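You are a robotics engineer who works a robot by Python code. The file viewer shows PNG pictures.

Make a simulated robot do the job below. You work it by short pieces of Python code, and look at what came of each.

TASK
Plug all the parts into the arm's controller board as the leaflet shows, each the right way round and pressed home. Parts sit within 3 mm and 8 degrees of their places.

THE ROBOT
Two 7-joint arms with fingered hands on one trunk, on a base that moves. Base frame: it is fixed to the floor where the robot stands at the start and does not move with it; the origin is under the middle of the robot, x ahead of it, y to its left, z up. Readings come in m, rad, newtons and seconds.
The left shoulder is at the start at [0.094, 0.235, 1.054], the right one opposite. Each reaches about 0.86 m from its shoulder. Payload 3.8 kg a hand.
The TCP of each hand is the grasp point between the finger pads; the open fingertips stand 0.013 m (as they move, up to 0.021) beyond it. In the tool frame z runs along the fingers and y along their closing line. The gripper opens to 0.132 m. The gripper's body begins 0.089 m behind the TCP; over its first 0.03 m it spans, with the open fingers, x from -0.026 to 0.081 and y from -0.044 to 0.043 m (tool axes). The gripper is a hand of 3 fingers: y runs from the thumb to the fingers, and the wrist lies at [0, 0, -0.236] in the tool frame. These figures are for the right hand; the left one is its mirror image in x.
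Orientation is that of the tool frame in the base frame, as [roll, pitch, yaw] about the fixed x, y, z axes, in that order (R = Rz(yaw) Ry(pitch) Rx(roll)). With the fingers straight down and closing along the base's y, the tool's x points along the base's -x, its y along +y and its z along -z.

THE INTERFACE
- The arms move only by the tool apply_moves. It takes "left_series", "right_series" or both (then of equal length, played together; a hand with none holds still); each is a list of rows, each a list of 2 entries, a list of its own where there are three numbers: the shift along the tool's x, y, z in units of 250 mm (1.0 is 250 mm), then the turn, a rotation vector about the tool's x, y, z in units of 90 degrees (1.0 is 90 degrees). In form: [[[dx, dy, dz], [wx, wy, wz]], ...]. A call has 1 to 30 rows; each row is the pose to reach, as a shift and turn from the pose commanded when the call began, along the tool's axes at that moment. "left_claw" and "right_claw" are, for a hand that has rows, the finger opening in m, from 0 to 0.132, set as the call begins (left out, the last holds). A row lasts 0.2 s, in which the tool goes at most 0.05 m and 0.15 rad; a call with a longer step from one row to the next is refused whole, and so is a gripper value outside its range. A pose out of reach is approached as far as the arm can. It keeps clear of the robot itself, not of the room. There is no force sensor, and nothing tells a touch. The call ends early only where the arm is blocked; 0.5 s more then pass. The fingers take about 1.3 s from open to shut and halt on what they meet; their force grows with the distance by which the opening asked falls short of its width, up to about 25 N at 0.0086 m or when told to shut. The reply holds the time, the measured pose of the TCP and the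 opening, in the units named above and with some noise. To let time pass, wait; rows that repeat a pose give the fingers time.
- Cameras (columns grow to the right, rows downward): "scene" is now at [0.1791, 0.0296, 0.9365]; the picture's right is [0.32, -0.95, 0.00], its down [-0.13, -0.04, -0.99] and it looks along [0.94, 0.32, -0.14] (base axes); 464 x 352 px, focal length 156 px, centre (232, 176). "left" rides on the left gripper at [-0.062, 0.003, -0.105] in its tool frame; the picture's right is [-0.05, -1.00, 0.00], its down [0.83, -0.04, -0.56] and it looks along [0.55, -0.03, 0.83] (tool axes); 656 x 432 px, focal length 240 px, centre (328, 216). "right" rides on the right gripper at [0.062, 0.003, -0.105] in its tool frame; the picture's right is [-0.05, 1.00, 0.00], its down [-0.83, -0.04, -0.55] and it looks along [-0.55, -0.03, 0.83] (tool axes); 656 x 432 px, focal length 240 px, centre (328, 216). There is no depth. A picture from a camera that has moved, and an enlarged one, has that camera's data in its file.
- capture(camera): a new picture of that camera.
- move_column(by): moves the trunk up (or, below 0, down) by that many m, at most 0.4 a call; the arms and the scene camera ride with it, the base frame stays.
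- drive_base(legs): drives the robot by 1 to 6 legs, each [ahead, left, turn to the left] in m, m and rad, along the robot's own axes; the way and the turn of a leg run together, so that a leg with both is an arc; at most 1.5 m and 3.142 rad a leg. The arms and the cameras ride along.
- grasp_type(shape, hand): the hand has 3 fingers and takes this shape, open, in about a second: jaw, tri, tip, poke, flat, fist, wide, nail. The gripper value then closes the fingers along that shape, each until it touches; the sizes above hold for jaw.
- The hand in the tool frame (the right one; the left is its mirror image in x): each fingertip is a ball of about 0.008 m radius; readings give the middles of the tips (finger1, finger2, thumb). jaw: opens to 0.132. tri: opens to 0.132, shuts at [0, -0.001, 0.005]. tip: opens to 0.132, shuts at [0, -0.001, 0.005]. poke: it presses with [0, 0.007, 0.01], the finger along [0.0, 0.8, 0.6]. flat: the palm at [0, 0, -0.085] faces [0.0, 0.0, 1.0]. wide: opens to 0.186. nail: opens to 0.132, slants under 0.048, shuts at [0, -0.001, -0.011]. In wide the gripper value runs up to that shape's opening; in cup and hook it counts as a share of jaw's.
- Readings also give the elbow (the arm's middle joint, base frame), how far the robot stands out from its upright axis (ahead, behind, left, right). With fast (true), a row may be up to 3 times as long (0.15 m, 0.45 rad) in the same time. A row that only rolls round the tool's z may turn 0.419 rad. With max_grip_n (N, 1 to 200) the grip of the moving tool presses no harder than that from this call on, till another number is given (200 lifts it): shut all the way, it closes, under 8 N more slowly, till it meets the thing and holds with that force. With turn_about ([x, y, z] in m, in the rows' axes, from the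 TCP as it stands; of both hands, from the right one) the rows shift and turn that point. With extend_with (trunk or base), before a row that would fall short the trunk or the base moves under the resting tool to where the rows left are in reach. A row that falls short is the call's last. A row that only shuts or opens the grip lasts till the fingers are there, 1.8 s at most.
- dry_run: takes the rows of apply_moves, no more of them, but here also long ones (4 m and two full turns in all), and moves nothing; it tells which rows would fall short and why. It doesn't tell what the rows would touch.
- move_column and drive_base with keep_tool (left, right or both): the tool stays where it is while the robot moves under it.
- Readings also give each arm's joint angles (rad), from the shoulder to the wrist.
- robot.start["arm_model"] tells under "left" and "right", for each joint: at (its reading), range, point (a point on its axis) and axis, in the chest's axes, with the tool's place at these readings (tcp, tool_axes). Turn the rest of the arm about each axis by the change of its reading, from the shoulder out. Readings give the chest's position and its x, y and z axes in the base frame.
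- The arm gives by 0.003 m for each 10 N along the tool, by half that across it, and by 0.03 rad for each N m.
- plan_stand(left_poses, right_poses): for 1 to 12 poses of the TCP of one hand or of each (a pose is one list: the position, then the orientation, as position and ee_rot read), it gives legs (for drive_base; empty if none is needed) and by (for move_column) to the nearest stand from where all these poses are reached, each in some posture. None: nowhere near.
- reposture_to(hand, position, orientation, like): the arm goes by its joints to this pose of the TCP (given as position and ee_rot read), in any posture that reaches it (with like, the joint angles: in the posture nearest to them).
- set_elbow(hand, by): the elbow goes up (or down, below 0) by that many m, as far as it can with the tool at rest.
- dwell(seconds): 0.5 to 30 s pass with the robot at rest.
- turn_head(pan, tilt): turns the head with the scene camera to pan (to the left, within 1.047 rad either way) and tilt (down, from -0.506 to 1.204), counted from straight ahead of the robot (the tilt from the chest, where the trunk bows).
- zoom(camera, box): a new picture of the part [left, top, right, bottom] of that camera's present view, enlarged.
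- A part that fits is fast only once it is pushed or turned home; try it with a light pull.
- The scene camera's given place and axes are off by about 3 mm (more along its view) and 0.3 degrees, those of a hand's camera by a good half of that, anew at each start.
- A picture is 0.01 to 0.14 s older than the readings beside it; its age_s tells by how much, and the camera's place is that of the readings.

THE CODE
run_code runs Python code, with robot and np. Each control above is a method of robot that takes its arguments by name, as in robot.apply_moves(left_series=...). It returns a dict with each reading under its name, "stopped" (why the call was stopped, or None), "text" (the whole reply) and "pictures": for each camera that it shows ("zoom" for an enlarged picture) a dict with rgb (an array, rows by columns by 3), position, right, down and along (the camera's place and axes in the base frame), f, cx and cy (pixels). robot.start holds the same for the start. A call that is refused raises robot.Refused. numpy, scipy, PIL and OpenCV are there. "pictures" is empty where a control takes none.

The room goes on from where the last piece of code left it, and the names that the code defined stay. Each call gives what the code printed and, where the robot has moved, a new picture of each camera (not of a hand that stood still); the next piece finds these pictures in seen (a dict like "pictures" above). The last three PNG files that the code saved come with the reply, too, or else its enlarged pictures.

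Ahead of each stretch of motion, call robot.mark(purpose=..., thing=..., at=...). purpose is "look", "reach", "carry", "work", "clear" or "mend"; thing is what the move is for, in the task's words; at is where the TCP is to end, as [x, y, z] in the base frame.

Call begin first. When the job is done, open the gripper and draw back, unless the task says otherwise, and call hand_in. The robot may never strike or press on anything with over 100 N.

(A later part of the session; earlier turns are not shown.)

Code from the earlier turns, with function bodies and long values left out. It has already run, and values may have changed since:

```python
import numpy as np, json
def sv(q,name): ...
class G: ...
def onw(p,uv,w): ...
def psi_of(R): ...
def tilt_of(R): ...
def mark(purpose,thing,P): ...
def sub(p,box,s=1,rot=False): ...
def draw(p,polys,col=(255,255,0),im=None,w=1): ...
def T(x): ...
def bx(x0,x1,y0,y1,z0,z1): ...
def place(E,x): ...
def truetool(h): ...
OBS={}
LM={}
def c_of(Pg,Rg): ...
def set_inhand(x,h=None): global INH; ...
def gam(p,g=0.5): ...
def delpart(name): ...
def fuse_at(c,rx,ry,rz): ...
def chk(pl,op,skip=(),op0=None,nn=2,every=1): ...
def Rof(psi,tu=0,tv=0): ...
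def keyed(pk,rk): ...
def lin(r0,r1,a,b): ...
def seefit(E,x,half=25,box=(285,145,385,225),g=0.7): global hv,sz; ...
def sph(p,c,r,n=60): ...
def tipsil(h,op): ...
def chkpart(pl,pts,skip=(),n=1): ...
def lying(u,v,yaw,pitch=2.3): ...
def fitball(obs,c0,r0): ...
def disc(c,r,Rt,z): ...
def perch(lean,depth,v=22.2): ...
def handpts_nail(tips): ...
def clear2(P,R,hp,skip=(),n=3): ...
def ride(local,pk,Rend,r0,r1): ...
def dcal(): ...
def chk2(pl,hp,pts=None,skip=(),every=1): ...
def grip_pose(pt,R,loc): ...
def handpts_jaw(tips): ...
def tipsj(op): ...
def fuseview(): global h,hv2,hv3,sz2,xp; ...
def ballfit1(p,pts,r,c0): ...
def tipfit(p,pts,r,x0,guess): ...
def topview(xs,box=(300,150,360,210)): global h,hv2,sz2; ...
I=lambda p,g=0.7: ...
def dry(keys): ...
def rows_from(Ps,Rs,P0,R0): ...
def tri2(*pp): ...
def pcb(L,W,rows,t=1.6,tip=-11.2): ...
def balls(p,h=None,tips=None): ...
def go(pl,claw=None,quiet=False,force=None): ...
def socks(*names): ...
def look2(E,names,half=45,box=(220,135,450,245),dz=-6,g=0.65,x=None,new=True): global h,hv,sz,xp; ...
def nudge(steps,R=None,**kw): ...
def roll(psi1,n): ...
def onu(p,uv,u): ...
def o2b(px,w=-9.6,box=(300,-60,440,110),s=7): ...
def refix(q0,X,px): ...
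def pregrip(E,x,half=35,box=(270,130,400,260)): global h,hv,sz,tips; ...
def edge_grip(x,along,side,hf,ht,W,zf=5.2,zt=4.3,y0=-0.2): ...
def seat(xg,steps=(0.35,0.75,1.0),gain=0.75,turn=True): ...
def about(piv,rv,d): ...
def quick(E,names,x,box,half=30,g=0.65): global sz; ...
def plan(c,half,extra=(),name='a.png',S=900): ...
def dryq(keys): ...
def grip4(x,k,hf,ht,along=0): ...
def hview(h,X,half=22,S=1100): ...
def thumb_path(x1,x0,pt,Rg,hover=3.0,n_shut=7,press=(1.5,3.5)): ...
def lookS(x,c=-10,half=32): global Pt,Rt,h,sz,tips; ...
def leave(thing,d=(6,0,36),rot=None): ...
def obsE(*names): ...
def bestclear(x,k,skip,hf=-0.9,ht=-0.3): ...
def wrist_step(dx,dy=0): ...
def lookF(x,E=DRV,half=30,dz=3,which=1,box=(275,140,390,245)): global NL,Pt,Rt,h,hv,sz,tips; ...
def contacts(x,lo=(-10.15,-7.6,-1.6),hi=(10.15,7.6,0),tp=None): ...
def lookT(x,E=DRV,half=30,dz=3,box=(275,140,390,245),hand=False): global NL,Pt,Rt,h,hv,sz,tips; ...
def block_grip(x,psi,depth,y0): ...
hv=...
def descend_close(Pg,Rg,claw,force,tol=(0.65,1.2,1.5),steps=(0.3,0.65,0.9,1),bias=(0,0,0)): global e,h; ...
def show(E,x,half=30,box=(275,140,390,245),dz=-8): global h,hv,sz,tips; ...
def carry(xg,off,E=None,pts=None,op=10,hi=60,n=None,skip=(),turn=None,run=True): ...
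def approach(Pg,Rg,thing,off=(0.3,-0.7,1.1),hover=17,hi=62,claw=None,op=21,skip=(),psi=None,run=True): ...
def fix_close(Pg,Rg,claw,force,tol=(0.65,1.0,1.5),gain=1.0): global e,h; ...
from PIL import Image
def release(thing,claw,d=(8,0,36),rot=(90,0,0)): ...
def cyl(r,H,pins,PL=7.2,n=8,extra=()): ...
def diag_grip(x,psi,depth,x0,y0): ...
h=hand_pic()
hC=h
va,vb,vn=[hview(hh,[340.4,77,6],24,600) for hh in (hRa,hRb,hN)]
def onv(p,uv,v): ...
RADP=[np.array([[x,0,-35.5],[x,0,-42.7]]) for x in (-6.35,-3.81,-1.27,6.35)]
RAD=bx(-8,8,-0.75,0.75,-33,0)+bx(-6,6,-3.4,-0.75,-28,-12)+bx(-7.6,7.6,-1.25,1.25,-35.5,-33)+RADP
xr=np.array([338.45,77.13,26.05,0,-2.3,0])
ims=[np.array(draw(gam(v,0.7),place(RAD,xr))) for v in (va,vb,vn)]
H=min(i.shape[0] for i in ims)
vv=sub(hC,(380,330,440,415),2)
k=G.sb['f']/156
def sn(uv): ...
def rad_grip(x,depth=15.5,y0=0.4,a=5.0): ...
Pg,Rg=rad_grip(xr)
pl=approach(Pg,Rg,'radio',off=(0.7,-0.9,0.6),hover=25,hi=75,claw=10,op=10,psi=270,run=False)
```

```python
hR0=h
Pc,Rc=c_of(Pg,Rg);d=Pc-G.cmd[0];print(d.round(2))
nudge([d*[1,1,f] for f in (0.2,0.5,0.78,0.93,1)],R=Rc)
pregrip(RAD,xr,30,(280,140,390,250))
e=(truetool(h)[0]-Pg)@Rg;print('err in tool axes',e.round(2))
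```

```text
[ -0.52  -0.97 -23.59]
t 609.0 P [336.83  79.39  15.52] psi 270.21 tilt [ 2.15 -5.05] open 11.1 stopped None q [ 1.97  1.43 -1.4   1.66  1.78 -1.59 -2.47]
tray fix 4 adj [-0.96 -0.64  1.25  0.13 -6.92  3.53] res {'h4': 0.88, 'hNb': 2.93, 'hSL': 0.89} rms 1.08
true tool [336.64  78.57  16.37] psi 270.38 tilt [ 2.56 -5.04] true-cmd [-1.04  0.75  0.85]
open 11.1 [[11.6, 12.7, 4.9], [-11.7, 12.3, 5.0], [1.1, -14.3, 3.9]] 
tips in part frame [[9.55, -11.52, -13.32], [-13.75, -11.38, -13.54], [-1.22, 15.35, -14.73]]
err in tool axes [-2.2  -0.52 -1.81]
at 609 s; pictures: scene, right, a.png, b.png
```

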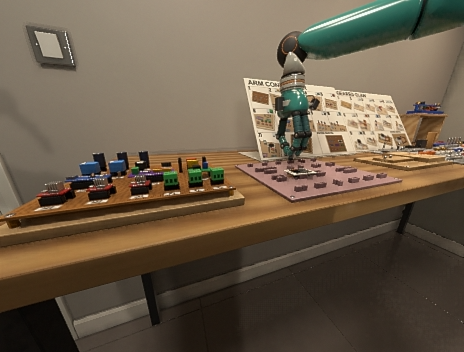

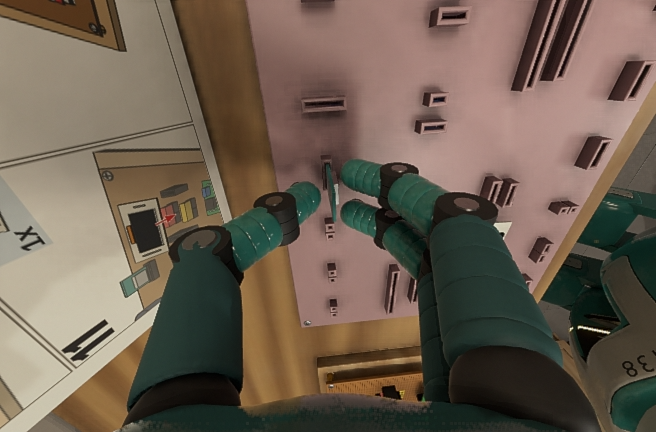

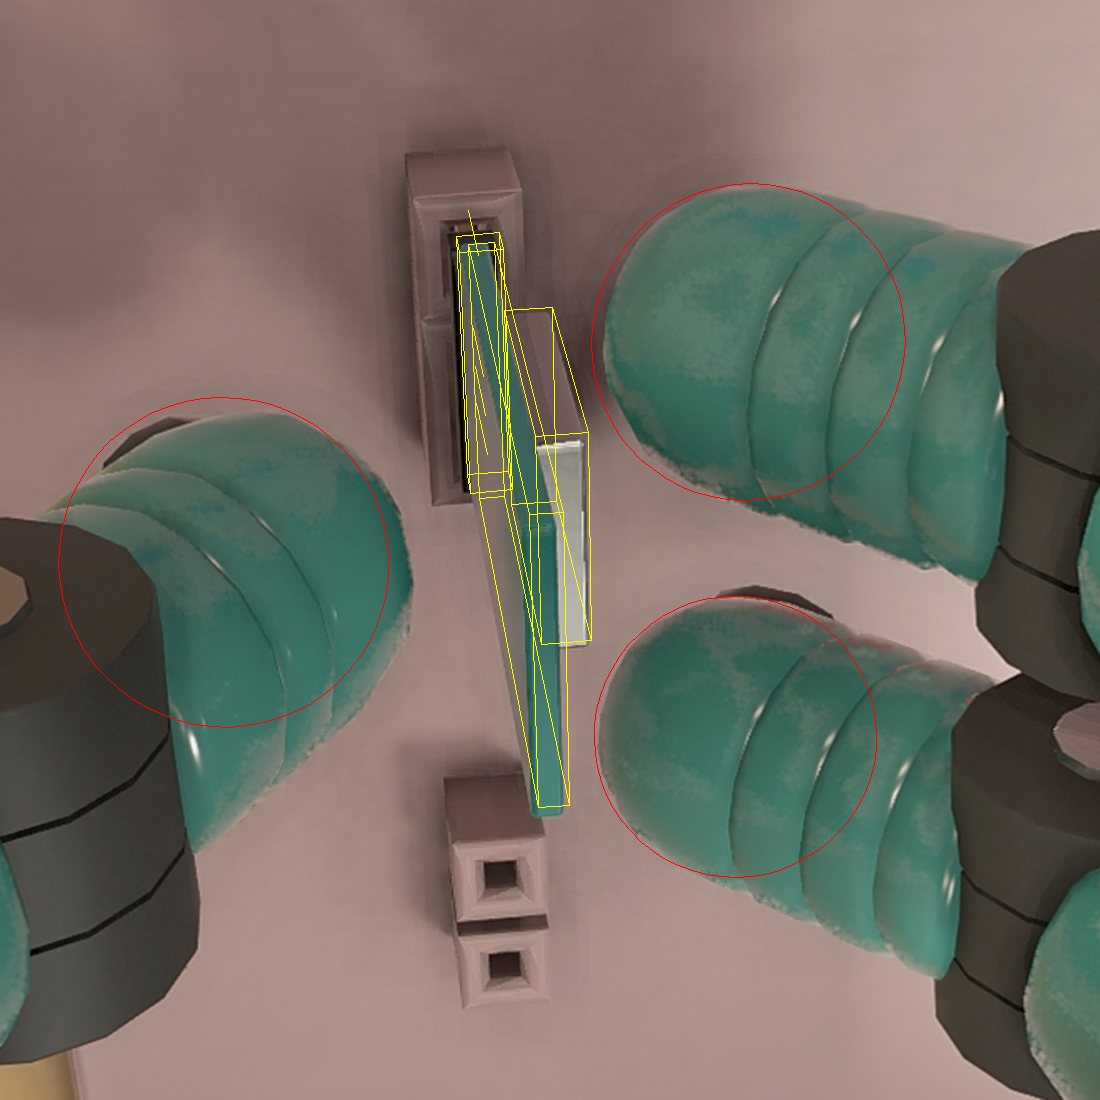

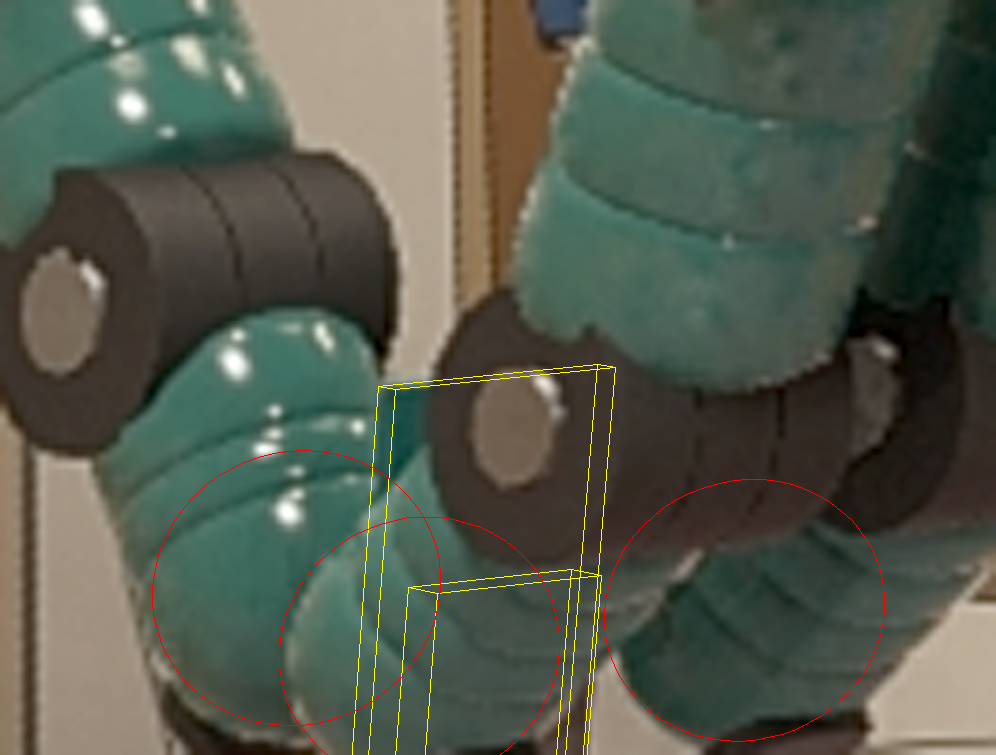

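```python
print(list(LM.keys()))
bad=LM.pop('hNb')
pregrip(RAD,xr,30,(280,140,390,250))
e=(truetool(h)[0]-Pg)@Rg;print('err in tool axes',e.round(2))
```

```text
['scrFL', 'dispL', 'dispR', 'dispO', 'h1', 'h2', 'h3', 'h4', 'scrBL', 'scrFR', 'h5', 'h6', 'hNb', 'hSL']
tray fix 3 adj [-0.64 -1.22 -0.44  0.42  0.01  2.15] res {} rms 0.08
true tool [336.21  78.1   15.07] psi 270.34 tilt [ 2.16 -5.03] true-cmd [-1.47  0.28 -0.45]
open 11.1 [[11.6, 12.7, 4.9], [-11.7, 12.3, 5.0], [1.1, -14.3, 3.9]] 
tips in part frame [[9.02, -12.01, -14.68], [-14.28, -11.83, -14.74], [-1.73, 14.88, -16.02]]
err in tool axes [-2.68 -0.16 -0.49]
at 609 s; pictures: a.png, b.png
```

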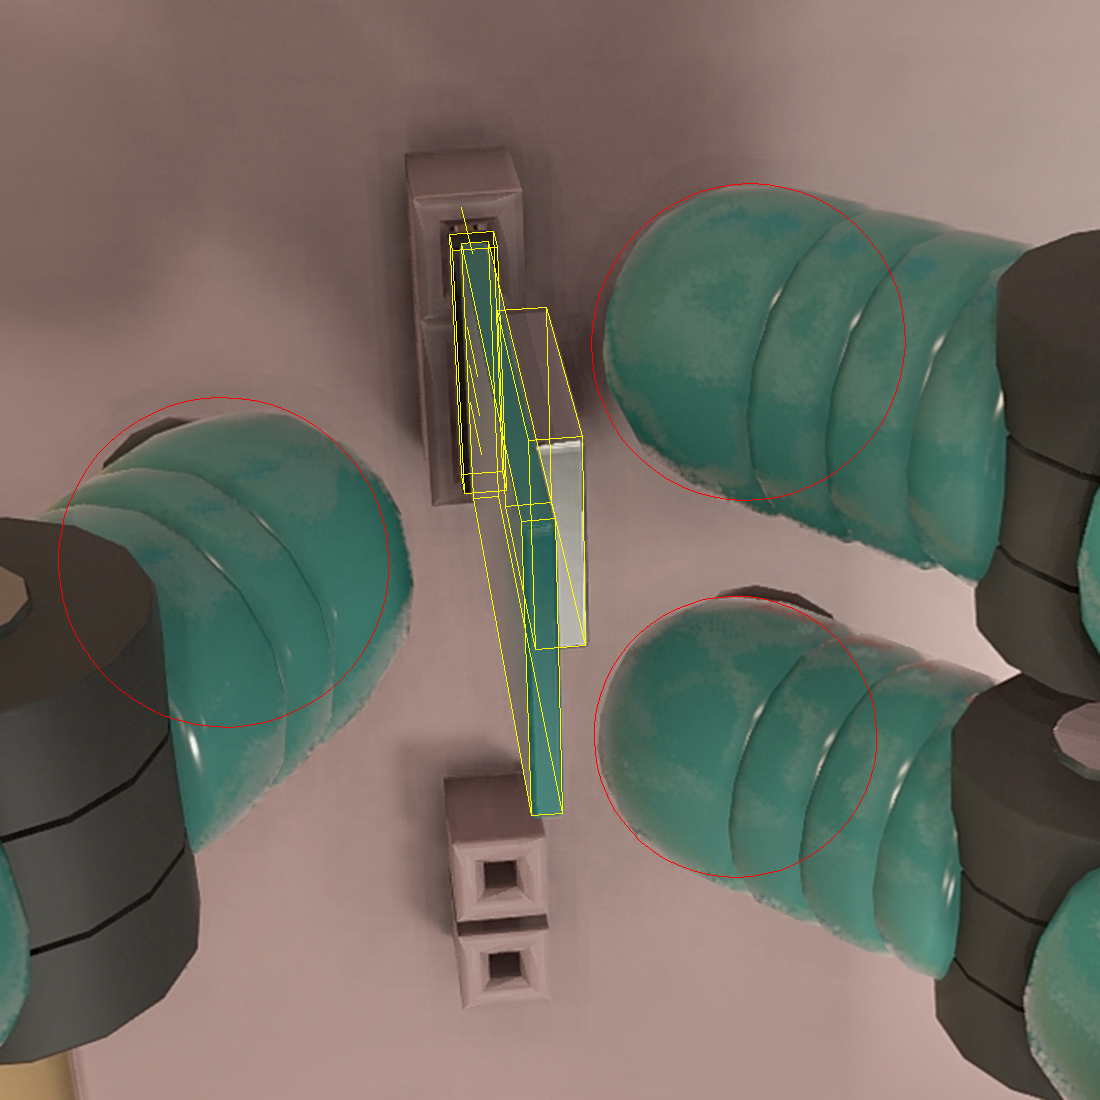

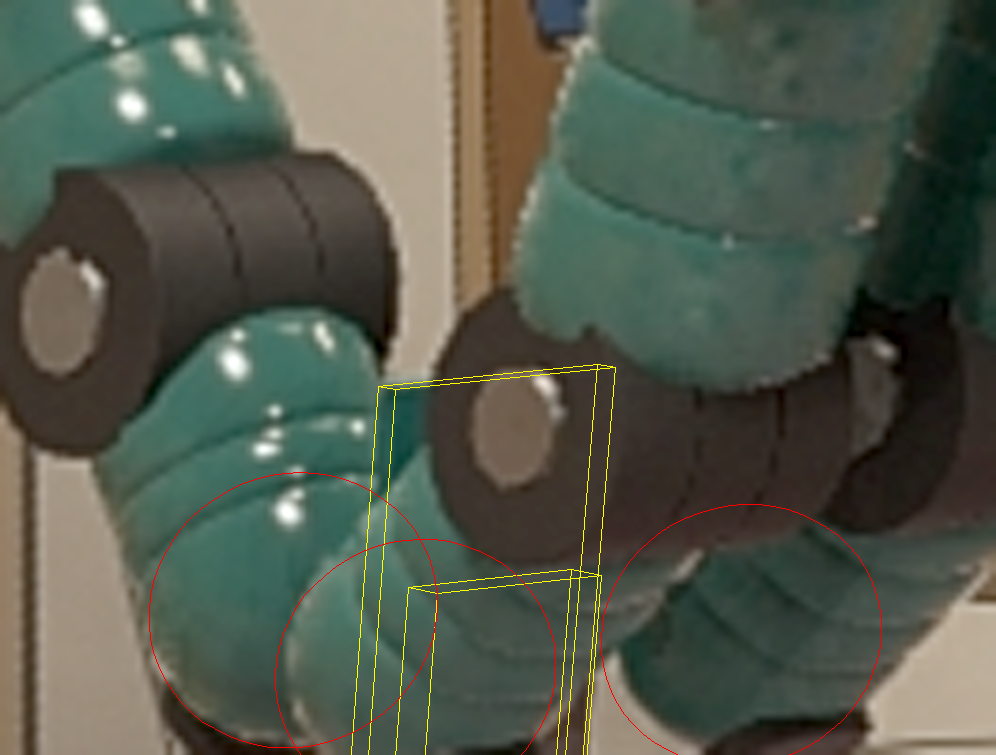

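```python
d=np.array([2.5,-0.1,-0.3]);nudge([d*0.6,d])
pregrip(RAD,xr,30,(280,140,390,250))
e=(truetool(h)[0]-Pg)@Rg;print('err in tool axes',e.round(2))
```

```text
t 609.7 P [341.28  78.34  14.42] psi 270.21 tilt [ 2.15 -5.05] open 11.1 stopped None q [ 1.97  1.43 -1.4   1.66  1.77 -1.59 -2.48]
tray fix 2 adj [-0.55 -0.32 -0.03  0.5   1.17  1.01] res {} rms 0.02
true tool [340.61  78.02  14.45] psi 270.28 tilt [ 2.09 -5.02] true-cmd [ 0.43  0.3  -0.77]
open 11.1 [[11.6, 12.7, 4.9], [-11.7, 12.3, 5.0], [1.1, -14.3, 3.9]] 
tips in part frame [[13.38, -12.1, -15.5], [-9.92, -11.9, -15.53], [2.66, 14.8, -16.82]]
err in tool axes [ 1.7  -0.15  0.32]
at 610 s; pictures: scene, right, a.png, b.png
```

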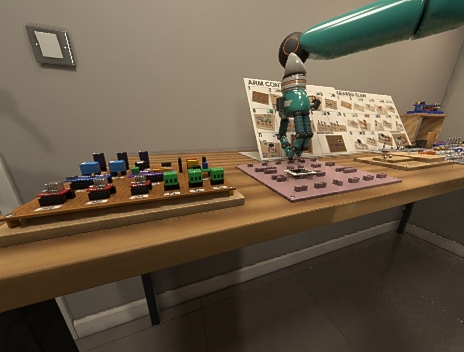

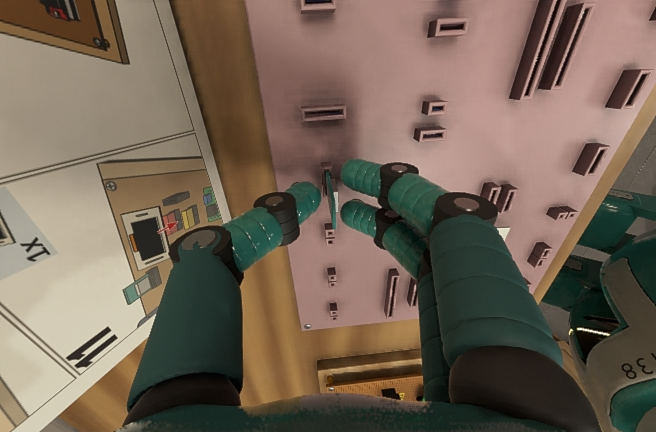

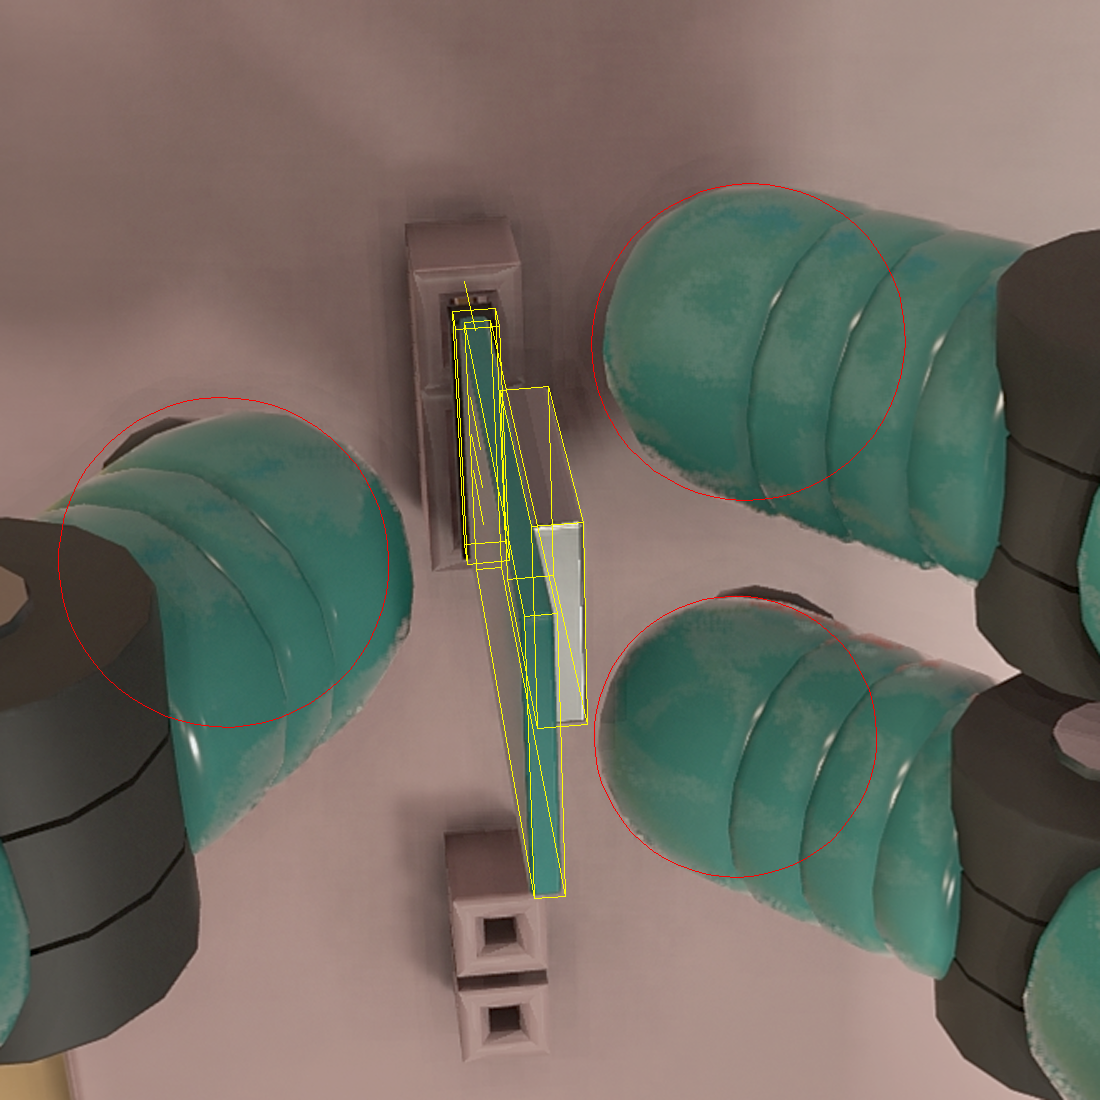

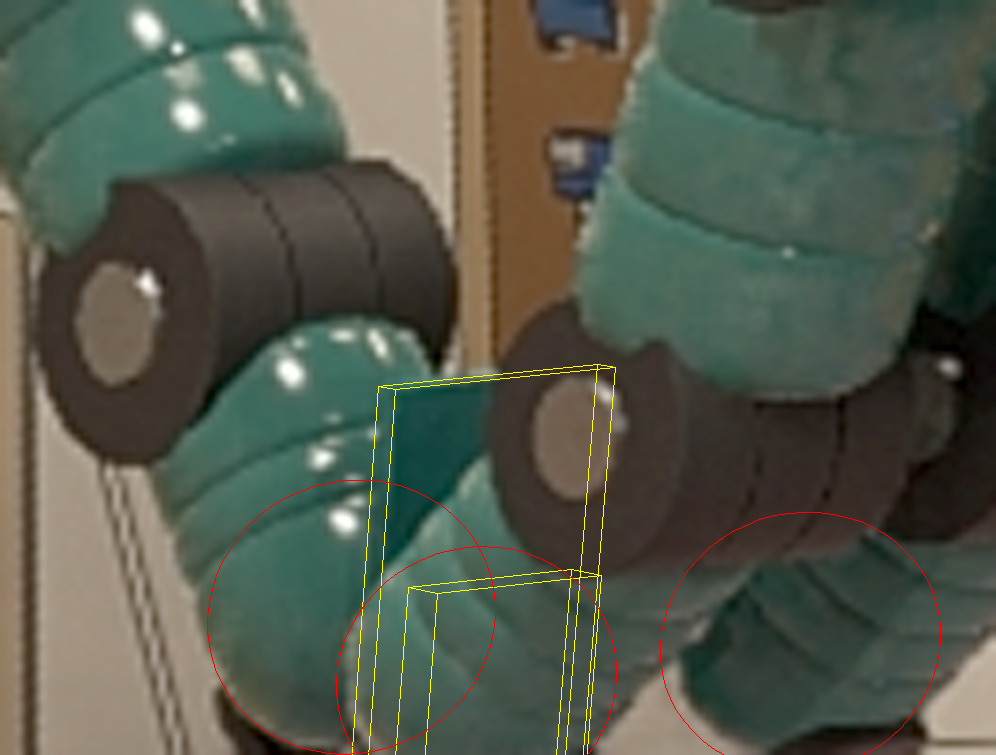

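```python
d=np.array([-0.9,0,0.1]);nudge([d,d])
pregrip(RAD,xr,30,(280,140,390,250))
e=(truetool(h)[0]-Pg)@Rg;print('err in tool axes',e.round(2))
```

```text
t 610.3 P [338.88  78.12  16.02] psi 270.21 tilt [ 2.15 -5.05] open 11.1 stopped None q [ 1.97  1.43 -1.4   1.66  1.77 -1.59 -2.48]
tray fix 3 adj [-0.19 -0.03 -0.76  1.33 -0.24  1.89] res {} rms 0.09
true tool [338.73  78.13  15.23] psi 270.32 tilt [ 2.17 -4.97] true-cmd [-0.55  0.41 -0.09]
open 11.1 [[11.6, 12.7, 4.9], [-11.7, 12.3, 5.0], [1.1, -14.3, 3.9]] 
tips in part frame [[11.55, -11.98, -14.64], [-11.75, -11.79, -14.7], [0.81, 14.91, -15.95]]
err in tool axes [-0.16 -0.19 -0.54]
at 610 s; pictures: scene, a.png, b.png
```

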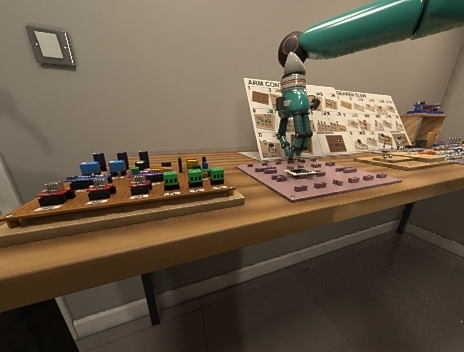

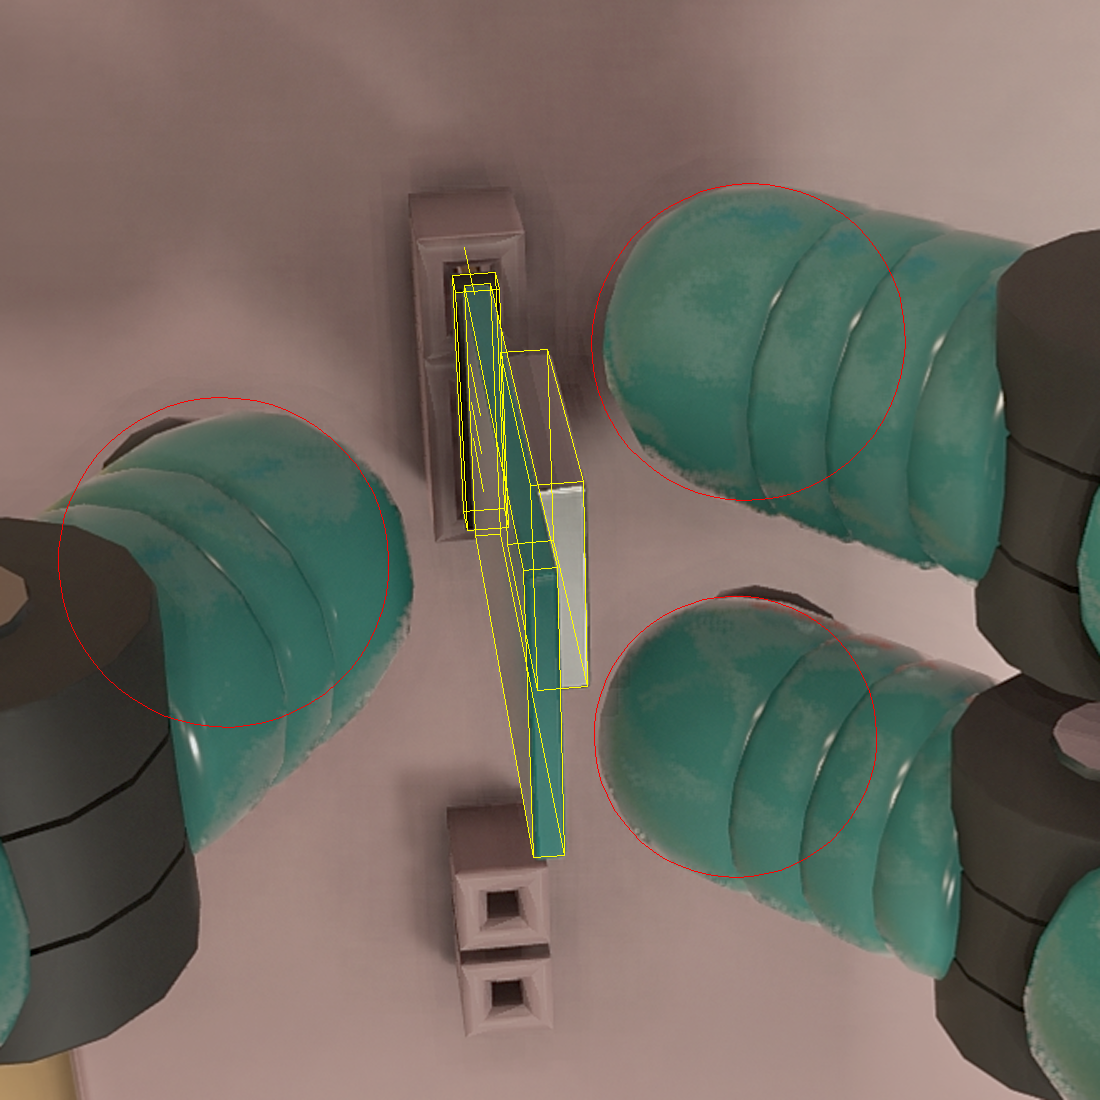

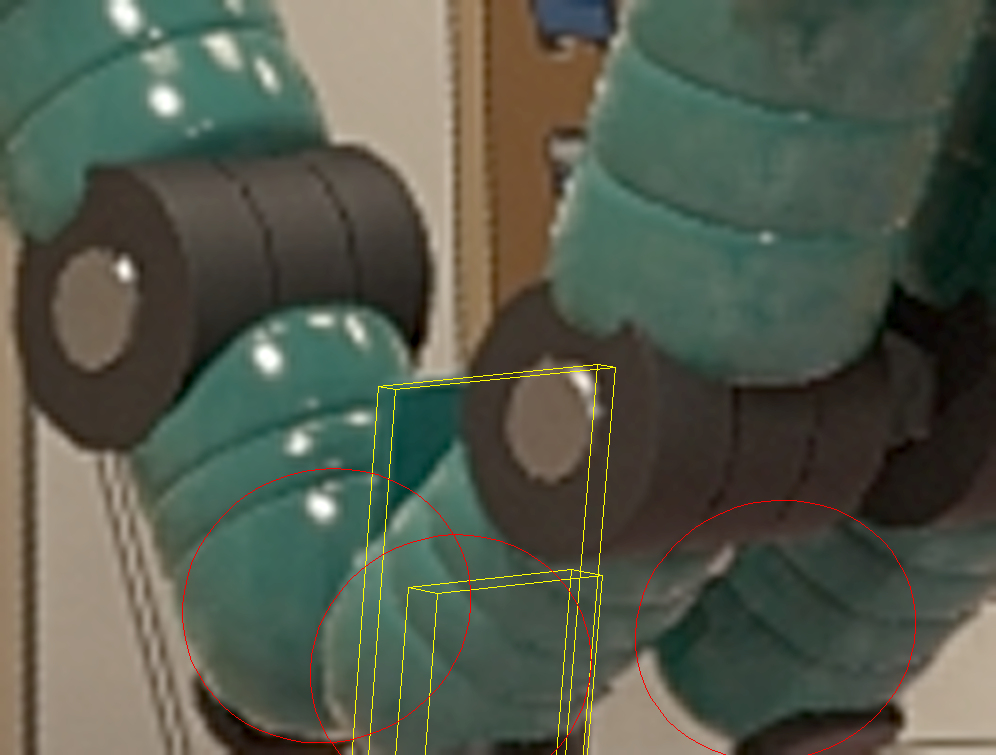

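```python
nudge([(0,0,0)]*4,claw=0,force=6)
pregrip(RAD,xr,30,(280,140,390,250))
e=(truetool(h)[0]-Pg)@Rg;print('err in tool axes',e.round(2))
sv(gam(hv,0.7),'c.png')
```

```text
t 611.7 P [338.88  78.12  15.92] psi 270.21 tilt [ 2.15 -5.05] open 0.0 stopped None q [ 1.97  1.43 -1.4   1.66  1.77 -1.59 -2.48]
tray fix 3 adj [-0.27 -0.03 -0.66  1.24 -0.24  1.92] res {} rms 0.09
true tool [338.65  78.12  15.23] psi 270.32 tilt [ 2.17 -4.98] true-cmd [-0.63  0.4  -0.09]
open 0.0 [[11.8, 6.1, 4.6], [-12.8, 6.9, 5.0], [0.0, -8.3, 3.1]] 
tips in part frame [[11.62, -5.38, -14.9], [-12.98, -6.43, -15.16], [-0.31, 8.99, -14.63]]
err in tool axes [-0.23 -0.18 -0.55]
at 612 s; pictures: scene, right, a.png, b.png, c.png
```

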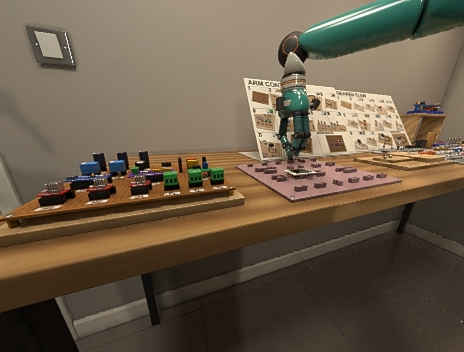

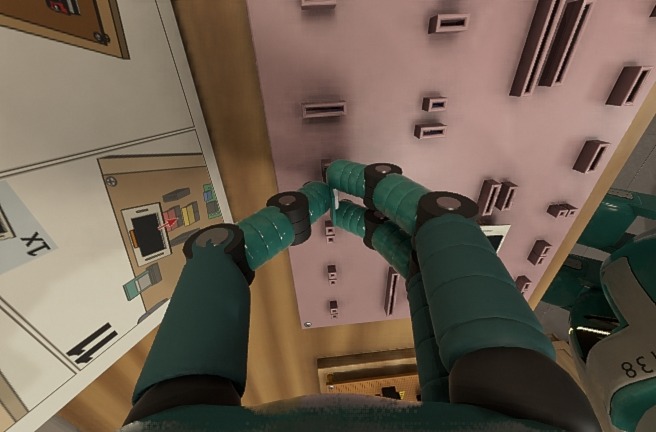

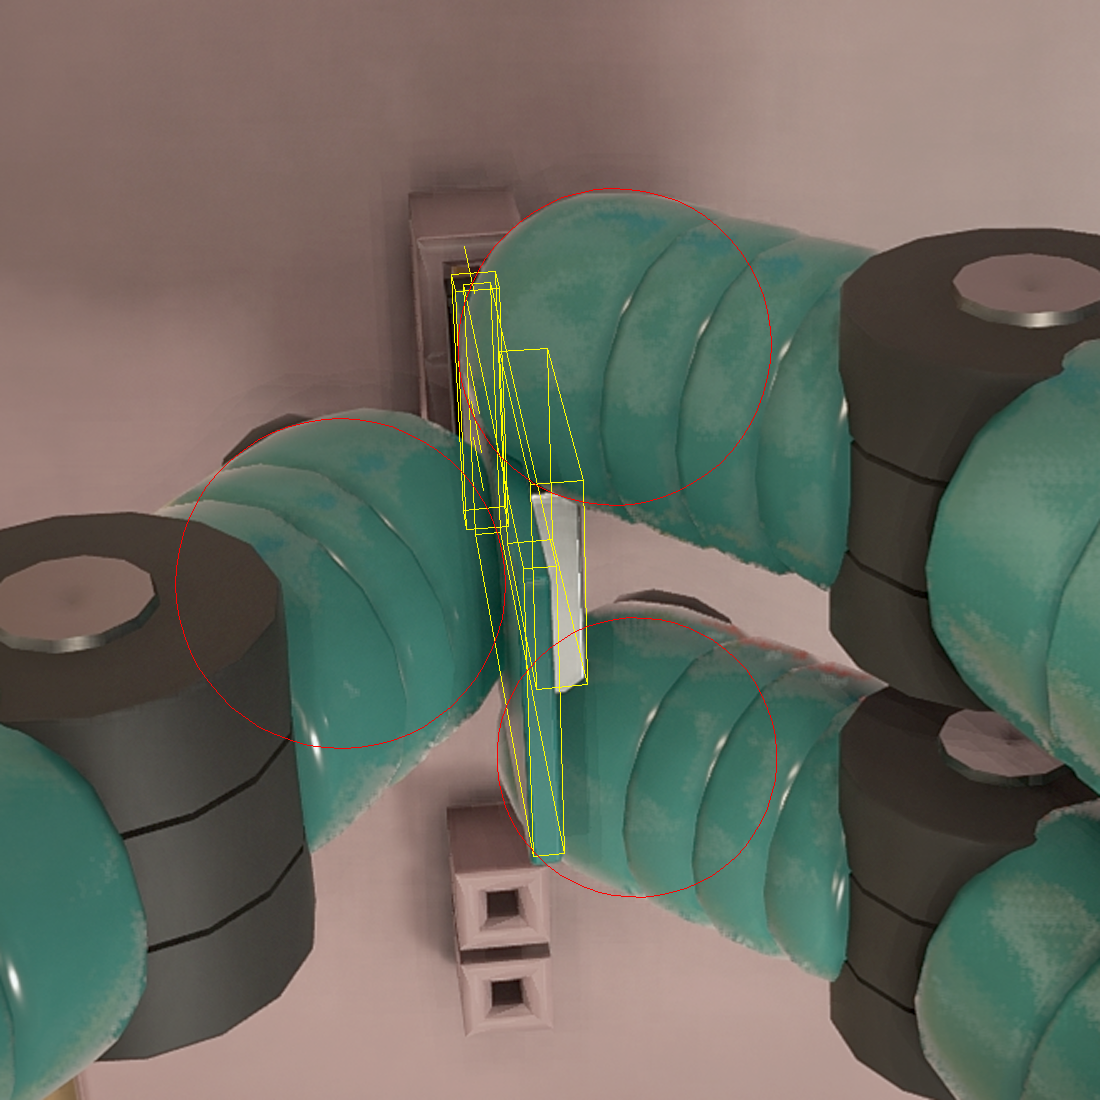

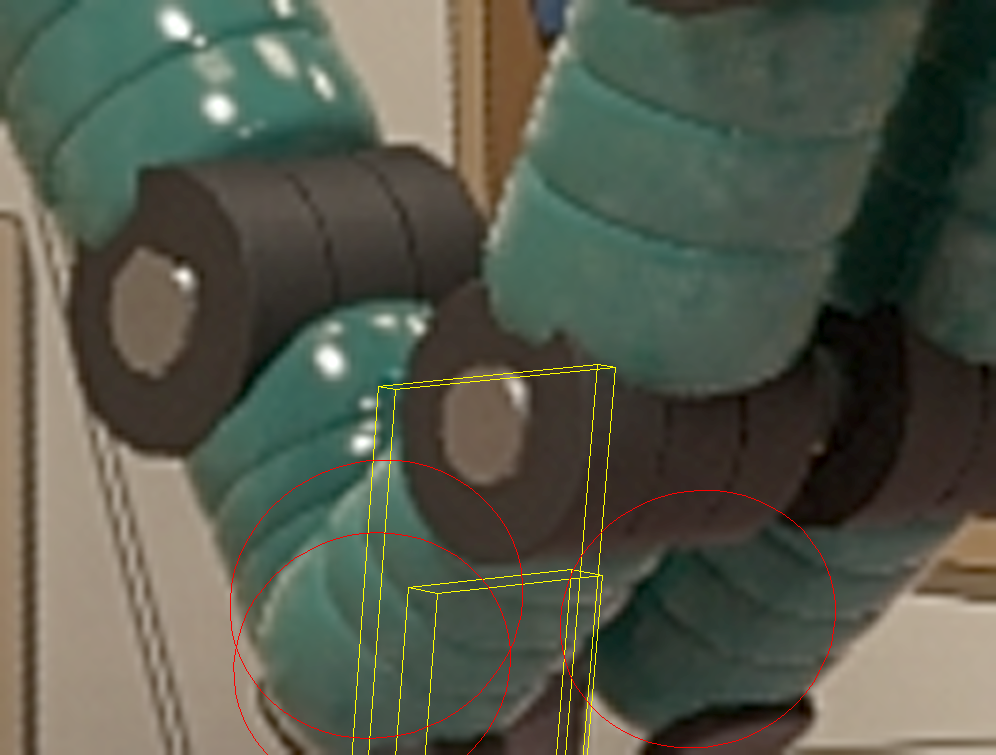

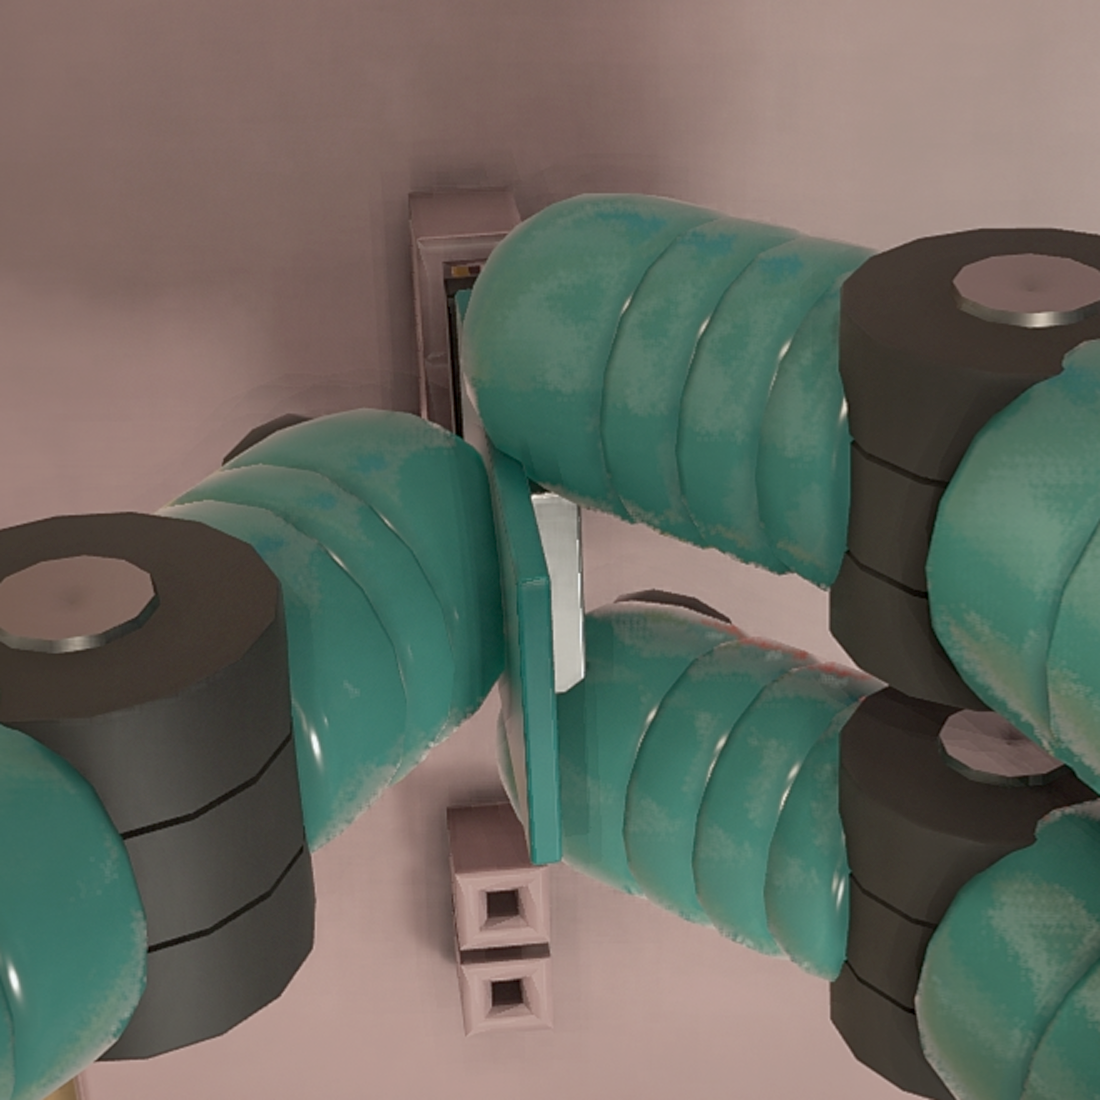

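```python
xr2=xr+[-0.35,0.15,0.1,0,0,0];set_inhand(xr2,h)
mark('carry','radio',[20,70,33])
nudge([(-0.1,0,2.5),(-0.2,0,6),(-0.4,0,11),(-0.5,0,16)])
xp=show(RAD,None,30,(280,140,390,250),dz=-26)
```

```text
in hand [ -0.16   1.78 -10.82]
t 612.9 P [339.77  78.28  29.92] psi 270.22 tilt [ 2.15 -4.94] open 0.0 stopped None q [ 1.99  1.43 -1.39  1.65  1.78 -1.63 -2.48]
tray fix 3 adj [-1.05 -0.01  1.2  -0.29  0.01  1.7 ] res {} rms 0.08
true tool [338.73  78.14  31.12] psi 270.32 tilt [ 2.15 -4.95] true-cmd [-0.06  0.41 -0.2 ]
open 0.0 [[11.8, 6.1, 4.6], [-12.8, 6.9, 5.0], [0.0, -8.3, 3.1]]
drawn at [338.17  77.29  42.04   0.03  -2.28  -0.01]
at 613 s; pictures: scene, right, a.png, b.png
```

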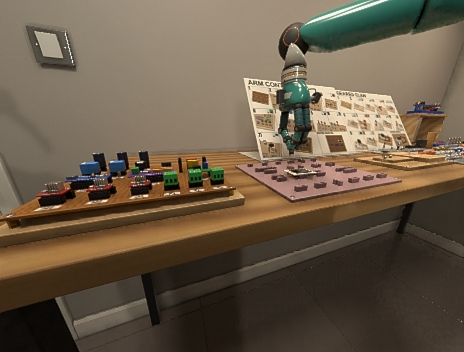

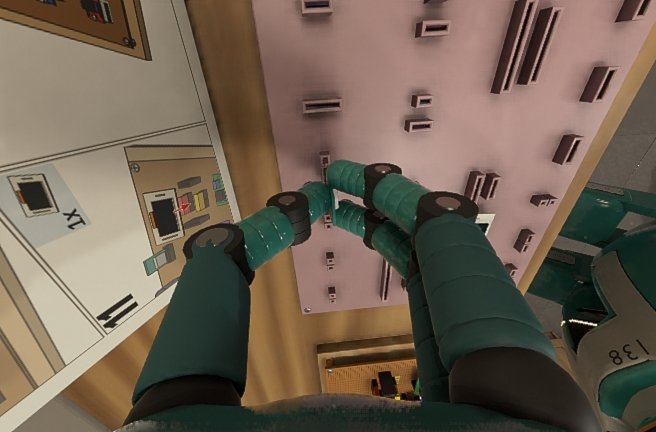

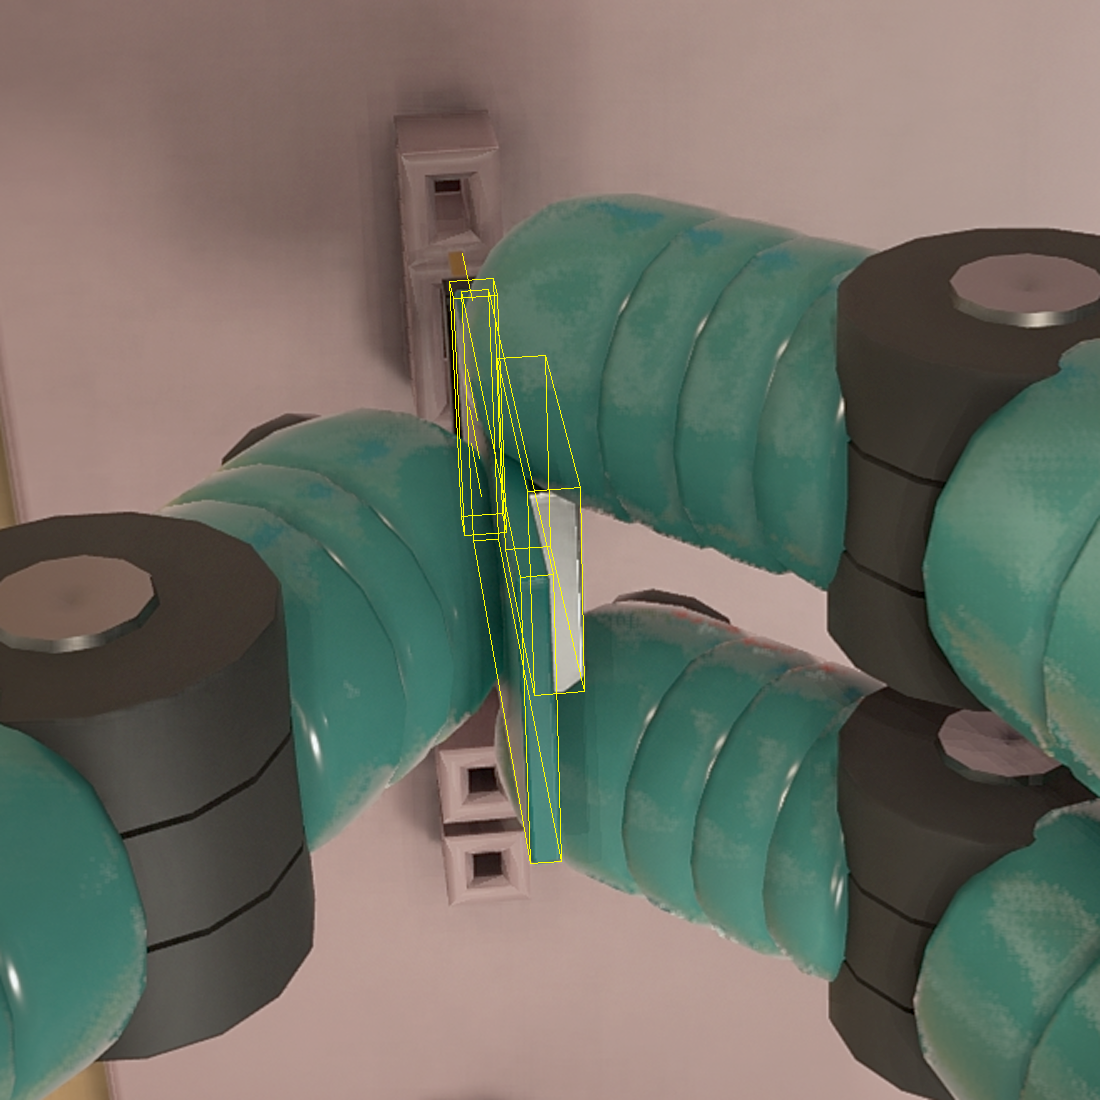

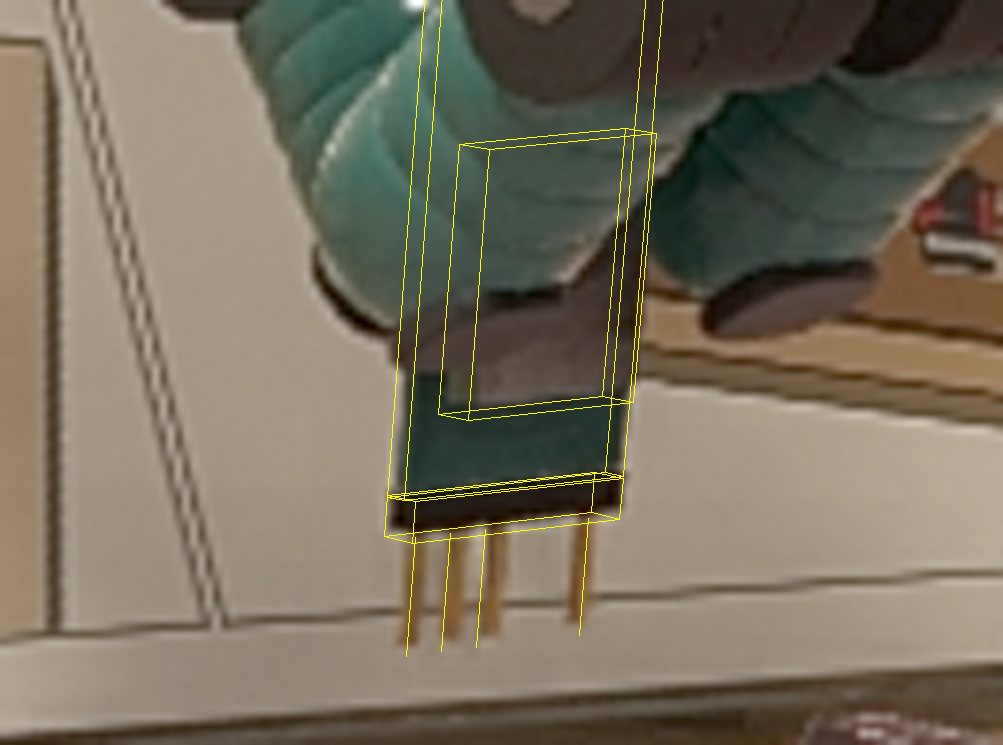

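```python
RADP=[np.array([[x,0,-35.5],[x,0,-42.7]]) for x in (-6.3,-3.15,0,6.3)]
RAD=bx(-8,8,-0.75,0.75,-33,0)+bx(-6,6,-3.4,-0.75,-28,-12)+bx(-7.6,7.6,-1.25,1.25,-35.5,-33)+RADP
delpart('radio') if 'radio.0' in OBS else OBS.pop('radio',None)
xg=np.array([20.03,70.05,56.2,0,0,0])
pl=carry(xg,(0.5,-0.5,2.0),op=0,hi=62,run=False);print(pl[0].round(0))
```

```text
rows 19 max step 37.0 mm 0.003 rad
0 [337.6  78.1  37.5] [(37.7, 'hC2', 'f2n'), (39.8, 'tray', 'thn')] 
3 [311.9  77.6  53.4] [(48.2, 'hC2', 'thn'), (55.7, 'tray', 'thn')] 
6 [237.7  76.1  59.6] [(55.0, 'hC1', 'thn'), (55.5, 'hC0', 'f2n')] 
9 [134.5  74.1  62.3] [(48.3, 'sdispR', 'f2n'), (49.2, 'board', 'f2n')] 
12 [44.6 72.3 63.1] [(37.6, 'sdispL', 'f1n'), (38.3, 'red', 'f1n')] 
15 [20.6 71.8 54.1] [(16.6, 'C3', 'f2n'), (31.0, 'sRAD', 'thn')] 
18 [19.6 71.8 43.1] [(11.0, 'C3', 'f2'), (20.6, 'sRAD', 'thn')] 
every row is in reach
right fingertips at the last pose, as now bent (base frame): [[0.734, 0.382, 0.885], [0.737, 0.406
[[338.  78.  38.]
 [335.  78.  46.]
 [327.  77.  50.]
 [312.  77.  54.]
 [294.  77.  56.]
 [270.  76.  58.]
 [238.  76.  60.]
 [203.  75.  61.]
 [169.  74.  62.]
 [135.  74.  62.]
 [ 98.  73.  63.]
 [ 65.  72.  63.]
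 [ 45.  72.  63.]
 [ 33.  72.  62.]
 [ 24.  71.  58.]
 [ 21.  71.  54.]
 [ 20.  71.  50.]
 [ 20.  71.  45.]
 [ 20.  71.  43.]]
at 613 s; pictures: scene
```

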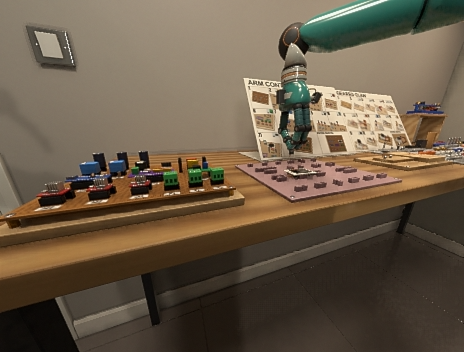

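```python
go(pl)
look2(RAD,('sRAD',),22,(290,140,380,240),dz=-38)
```

```text
t 617.2 P [19.91 73.18 44.62] psi 270.38 tilt [-0.43 -4.79] open 0.0 stopped None q [ 2.18  0.72 -1.39  1.44  1.84 -1.59 -1.94]
no labels
board fix nh 1971 dpos [ 0.01 -0.74  0.17] drot [ 1.2  1.6 -1. ]
true tool [19.74 72.63 44.88] psi 270.33 tilt [-0.52 -4.72] true-cmd [0.09 1.24 1.61]
tips [[11.8, 6.1, 4.6], [-12.8, 6.9, 5.0], [0.0, -8.3, 3.1]] open 0.0
pred [19.69 71.74 55.8   0.26  0.39 -0.22]
at 617 s; pictures: scene, right, a.png, b.png
```

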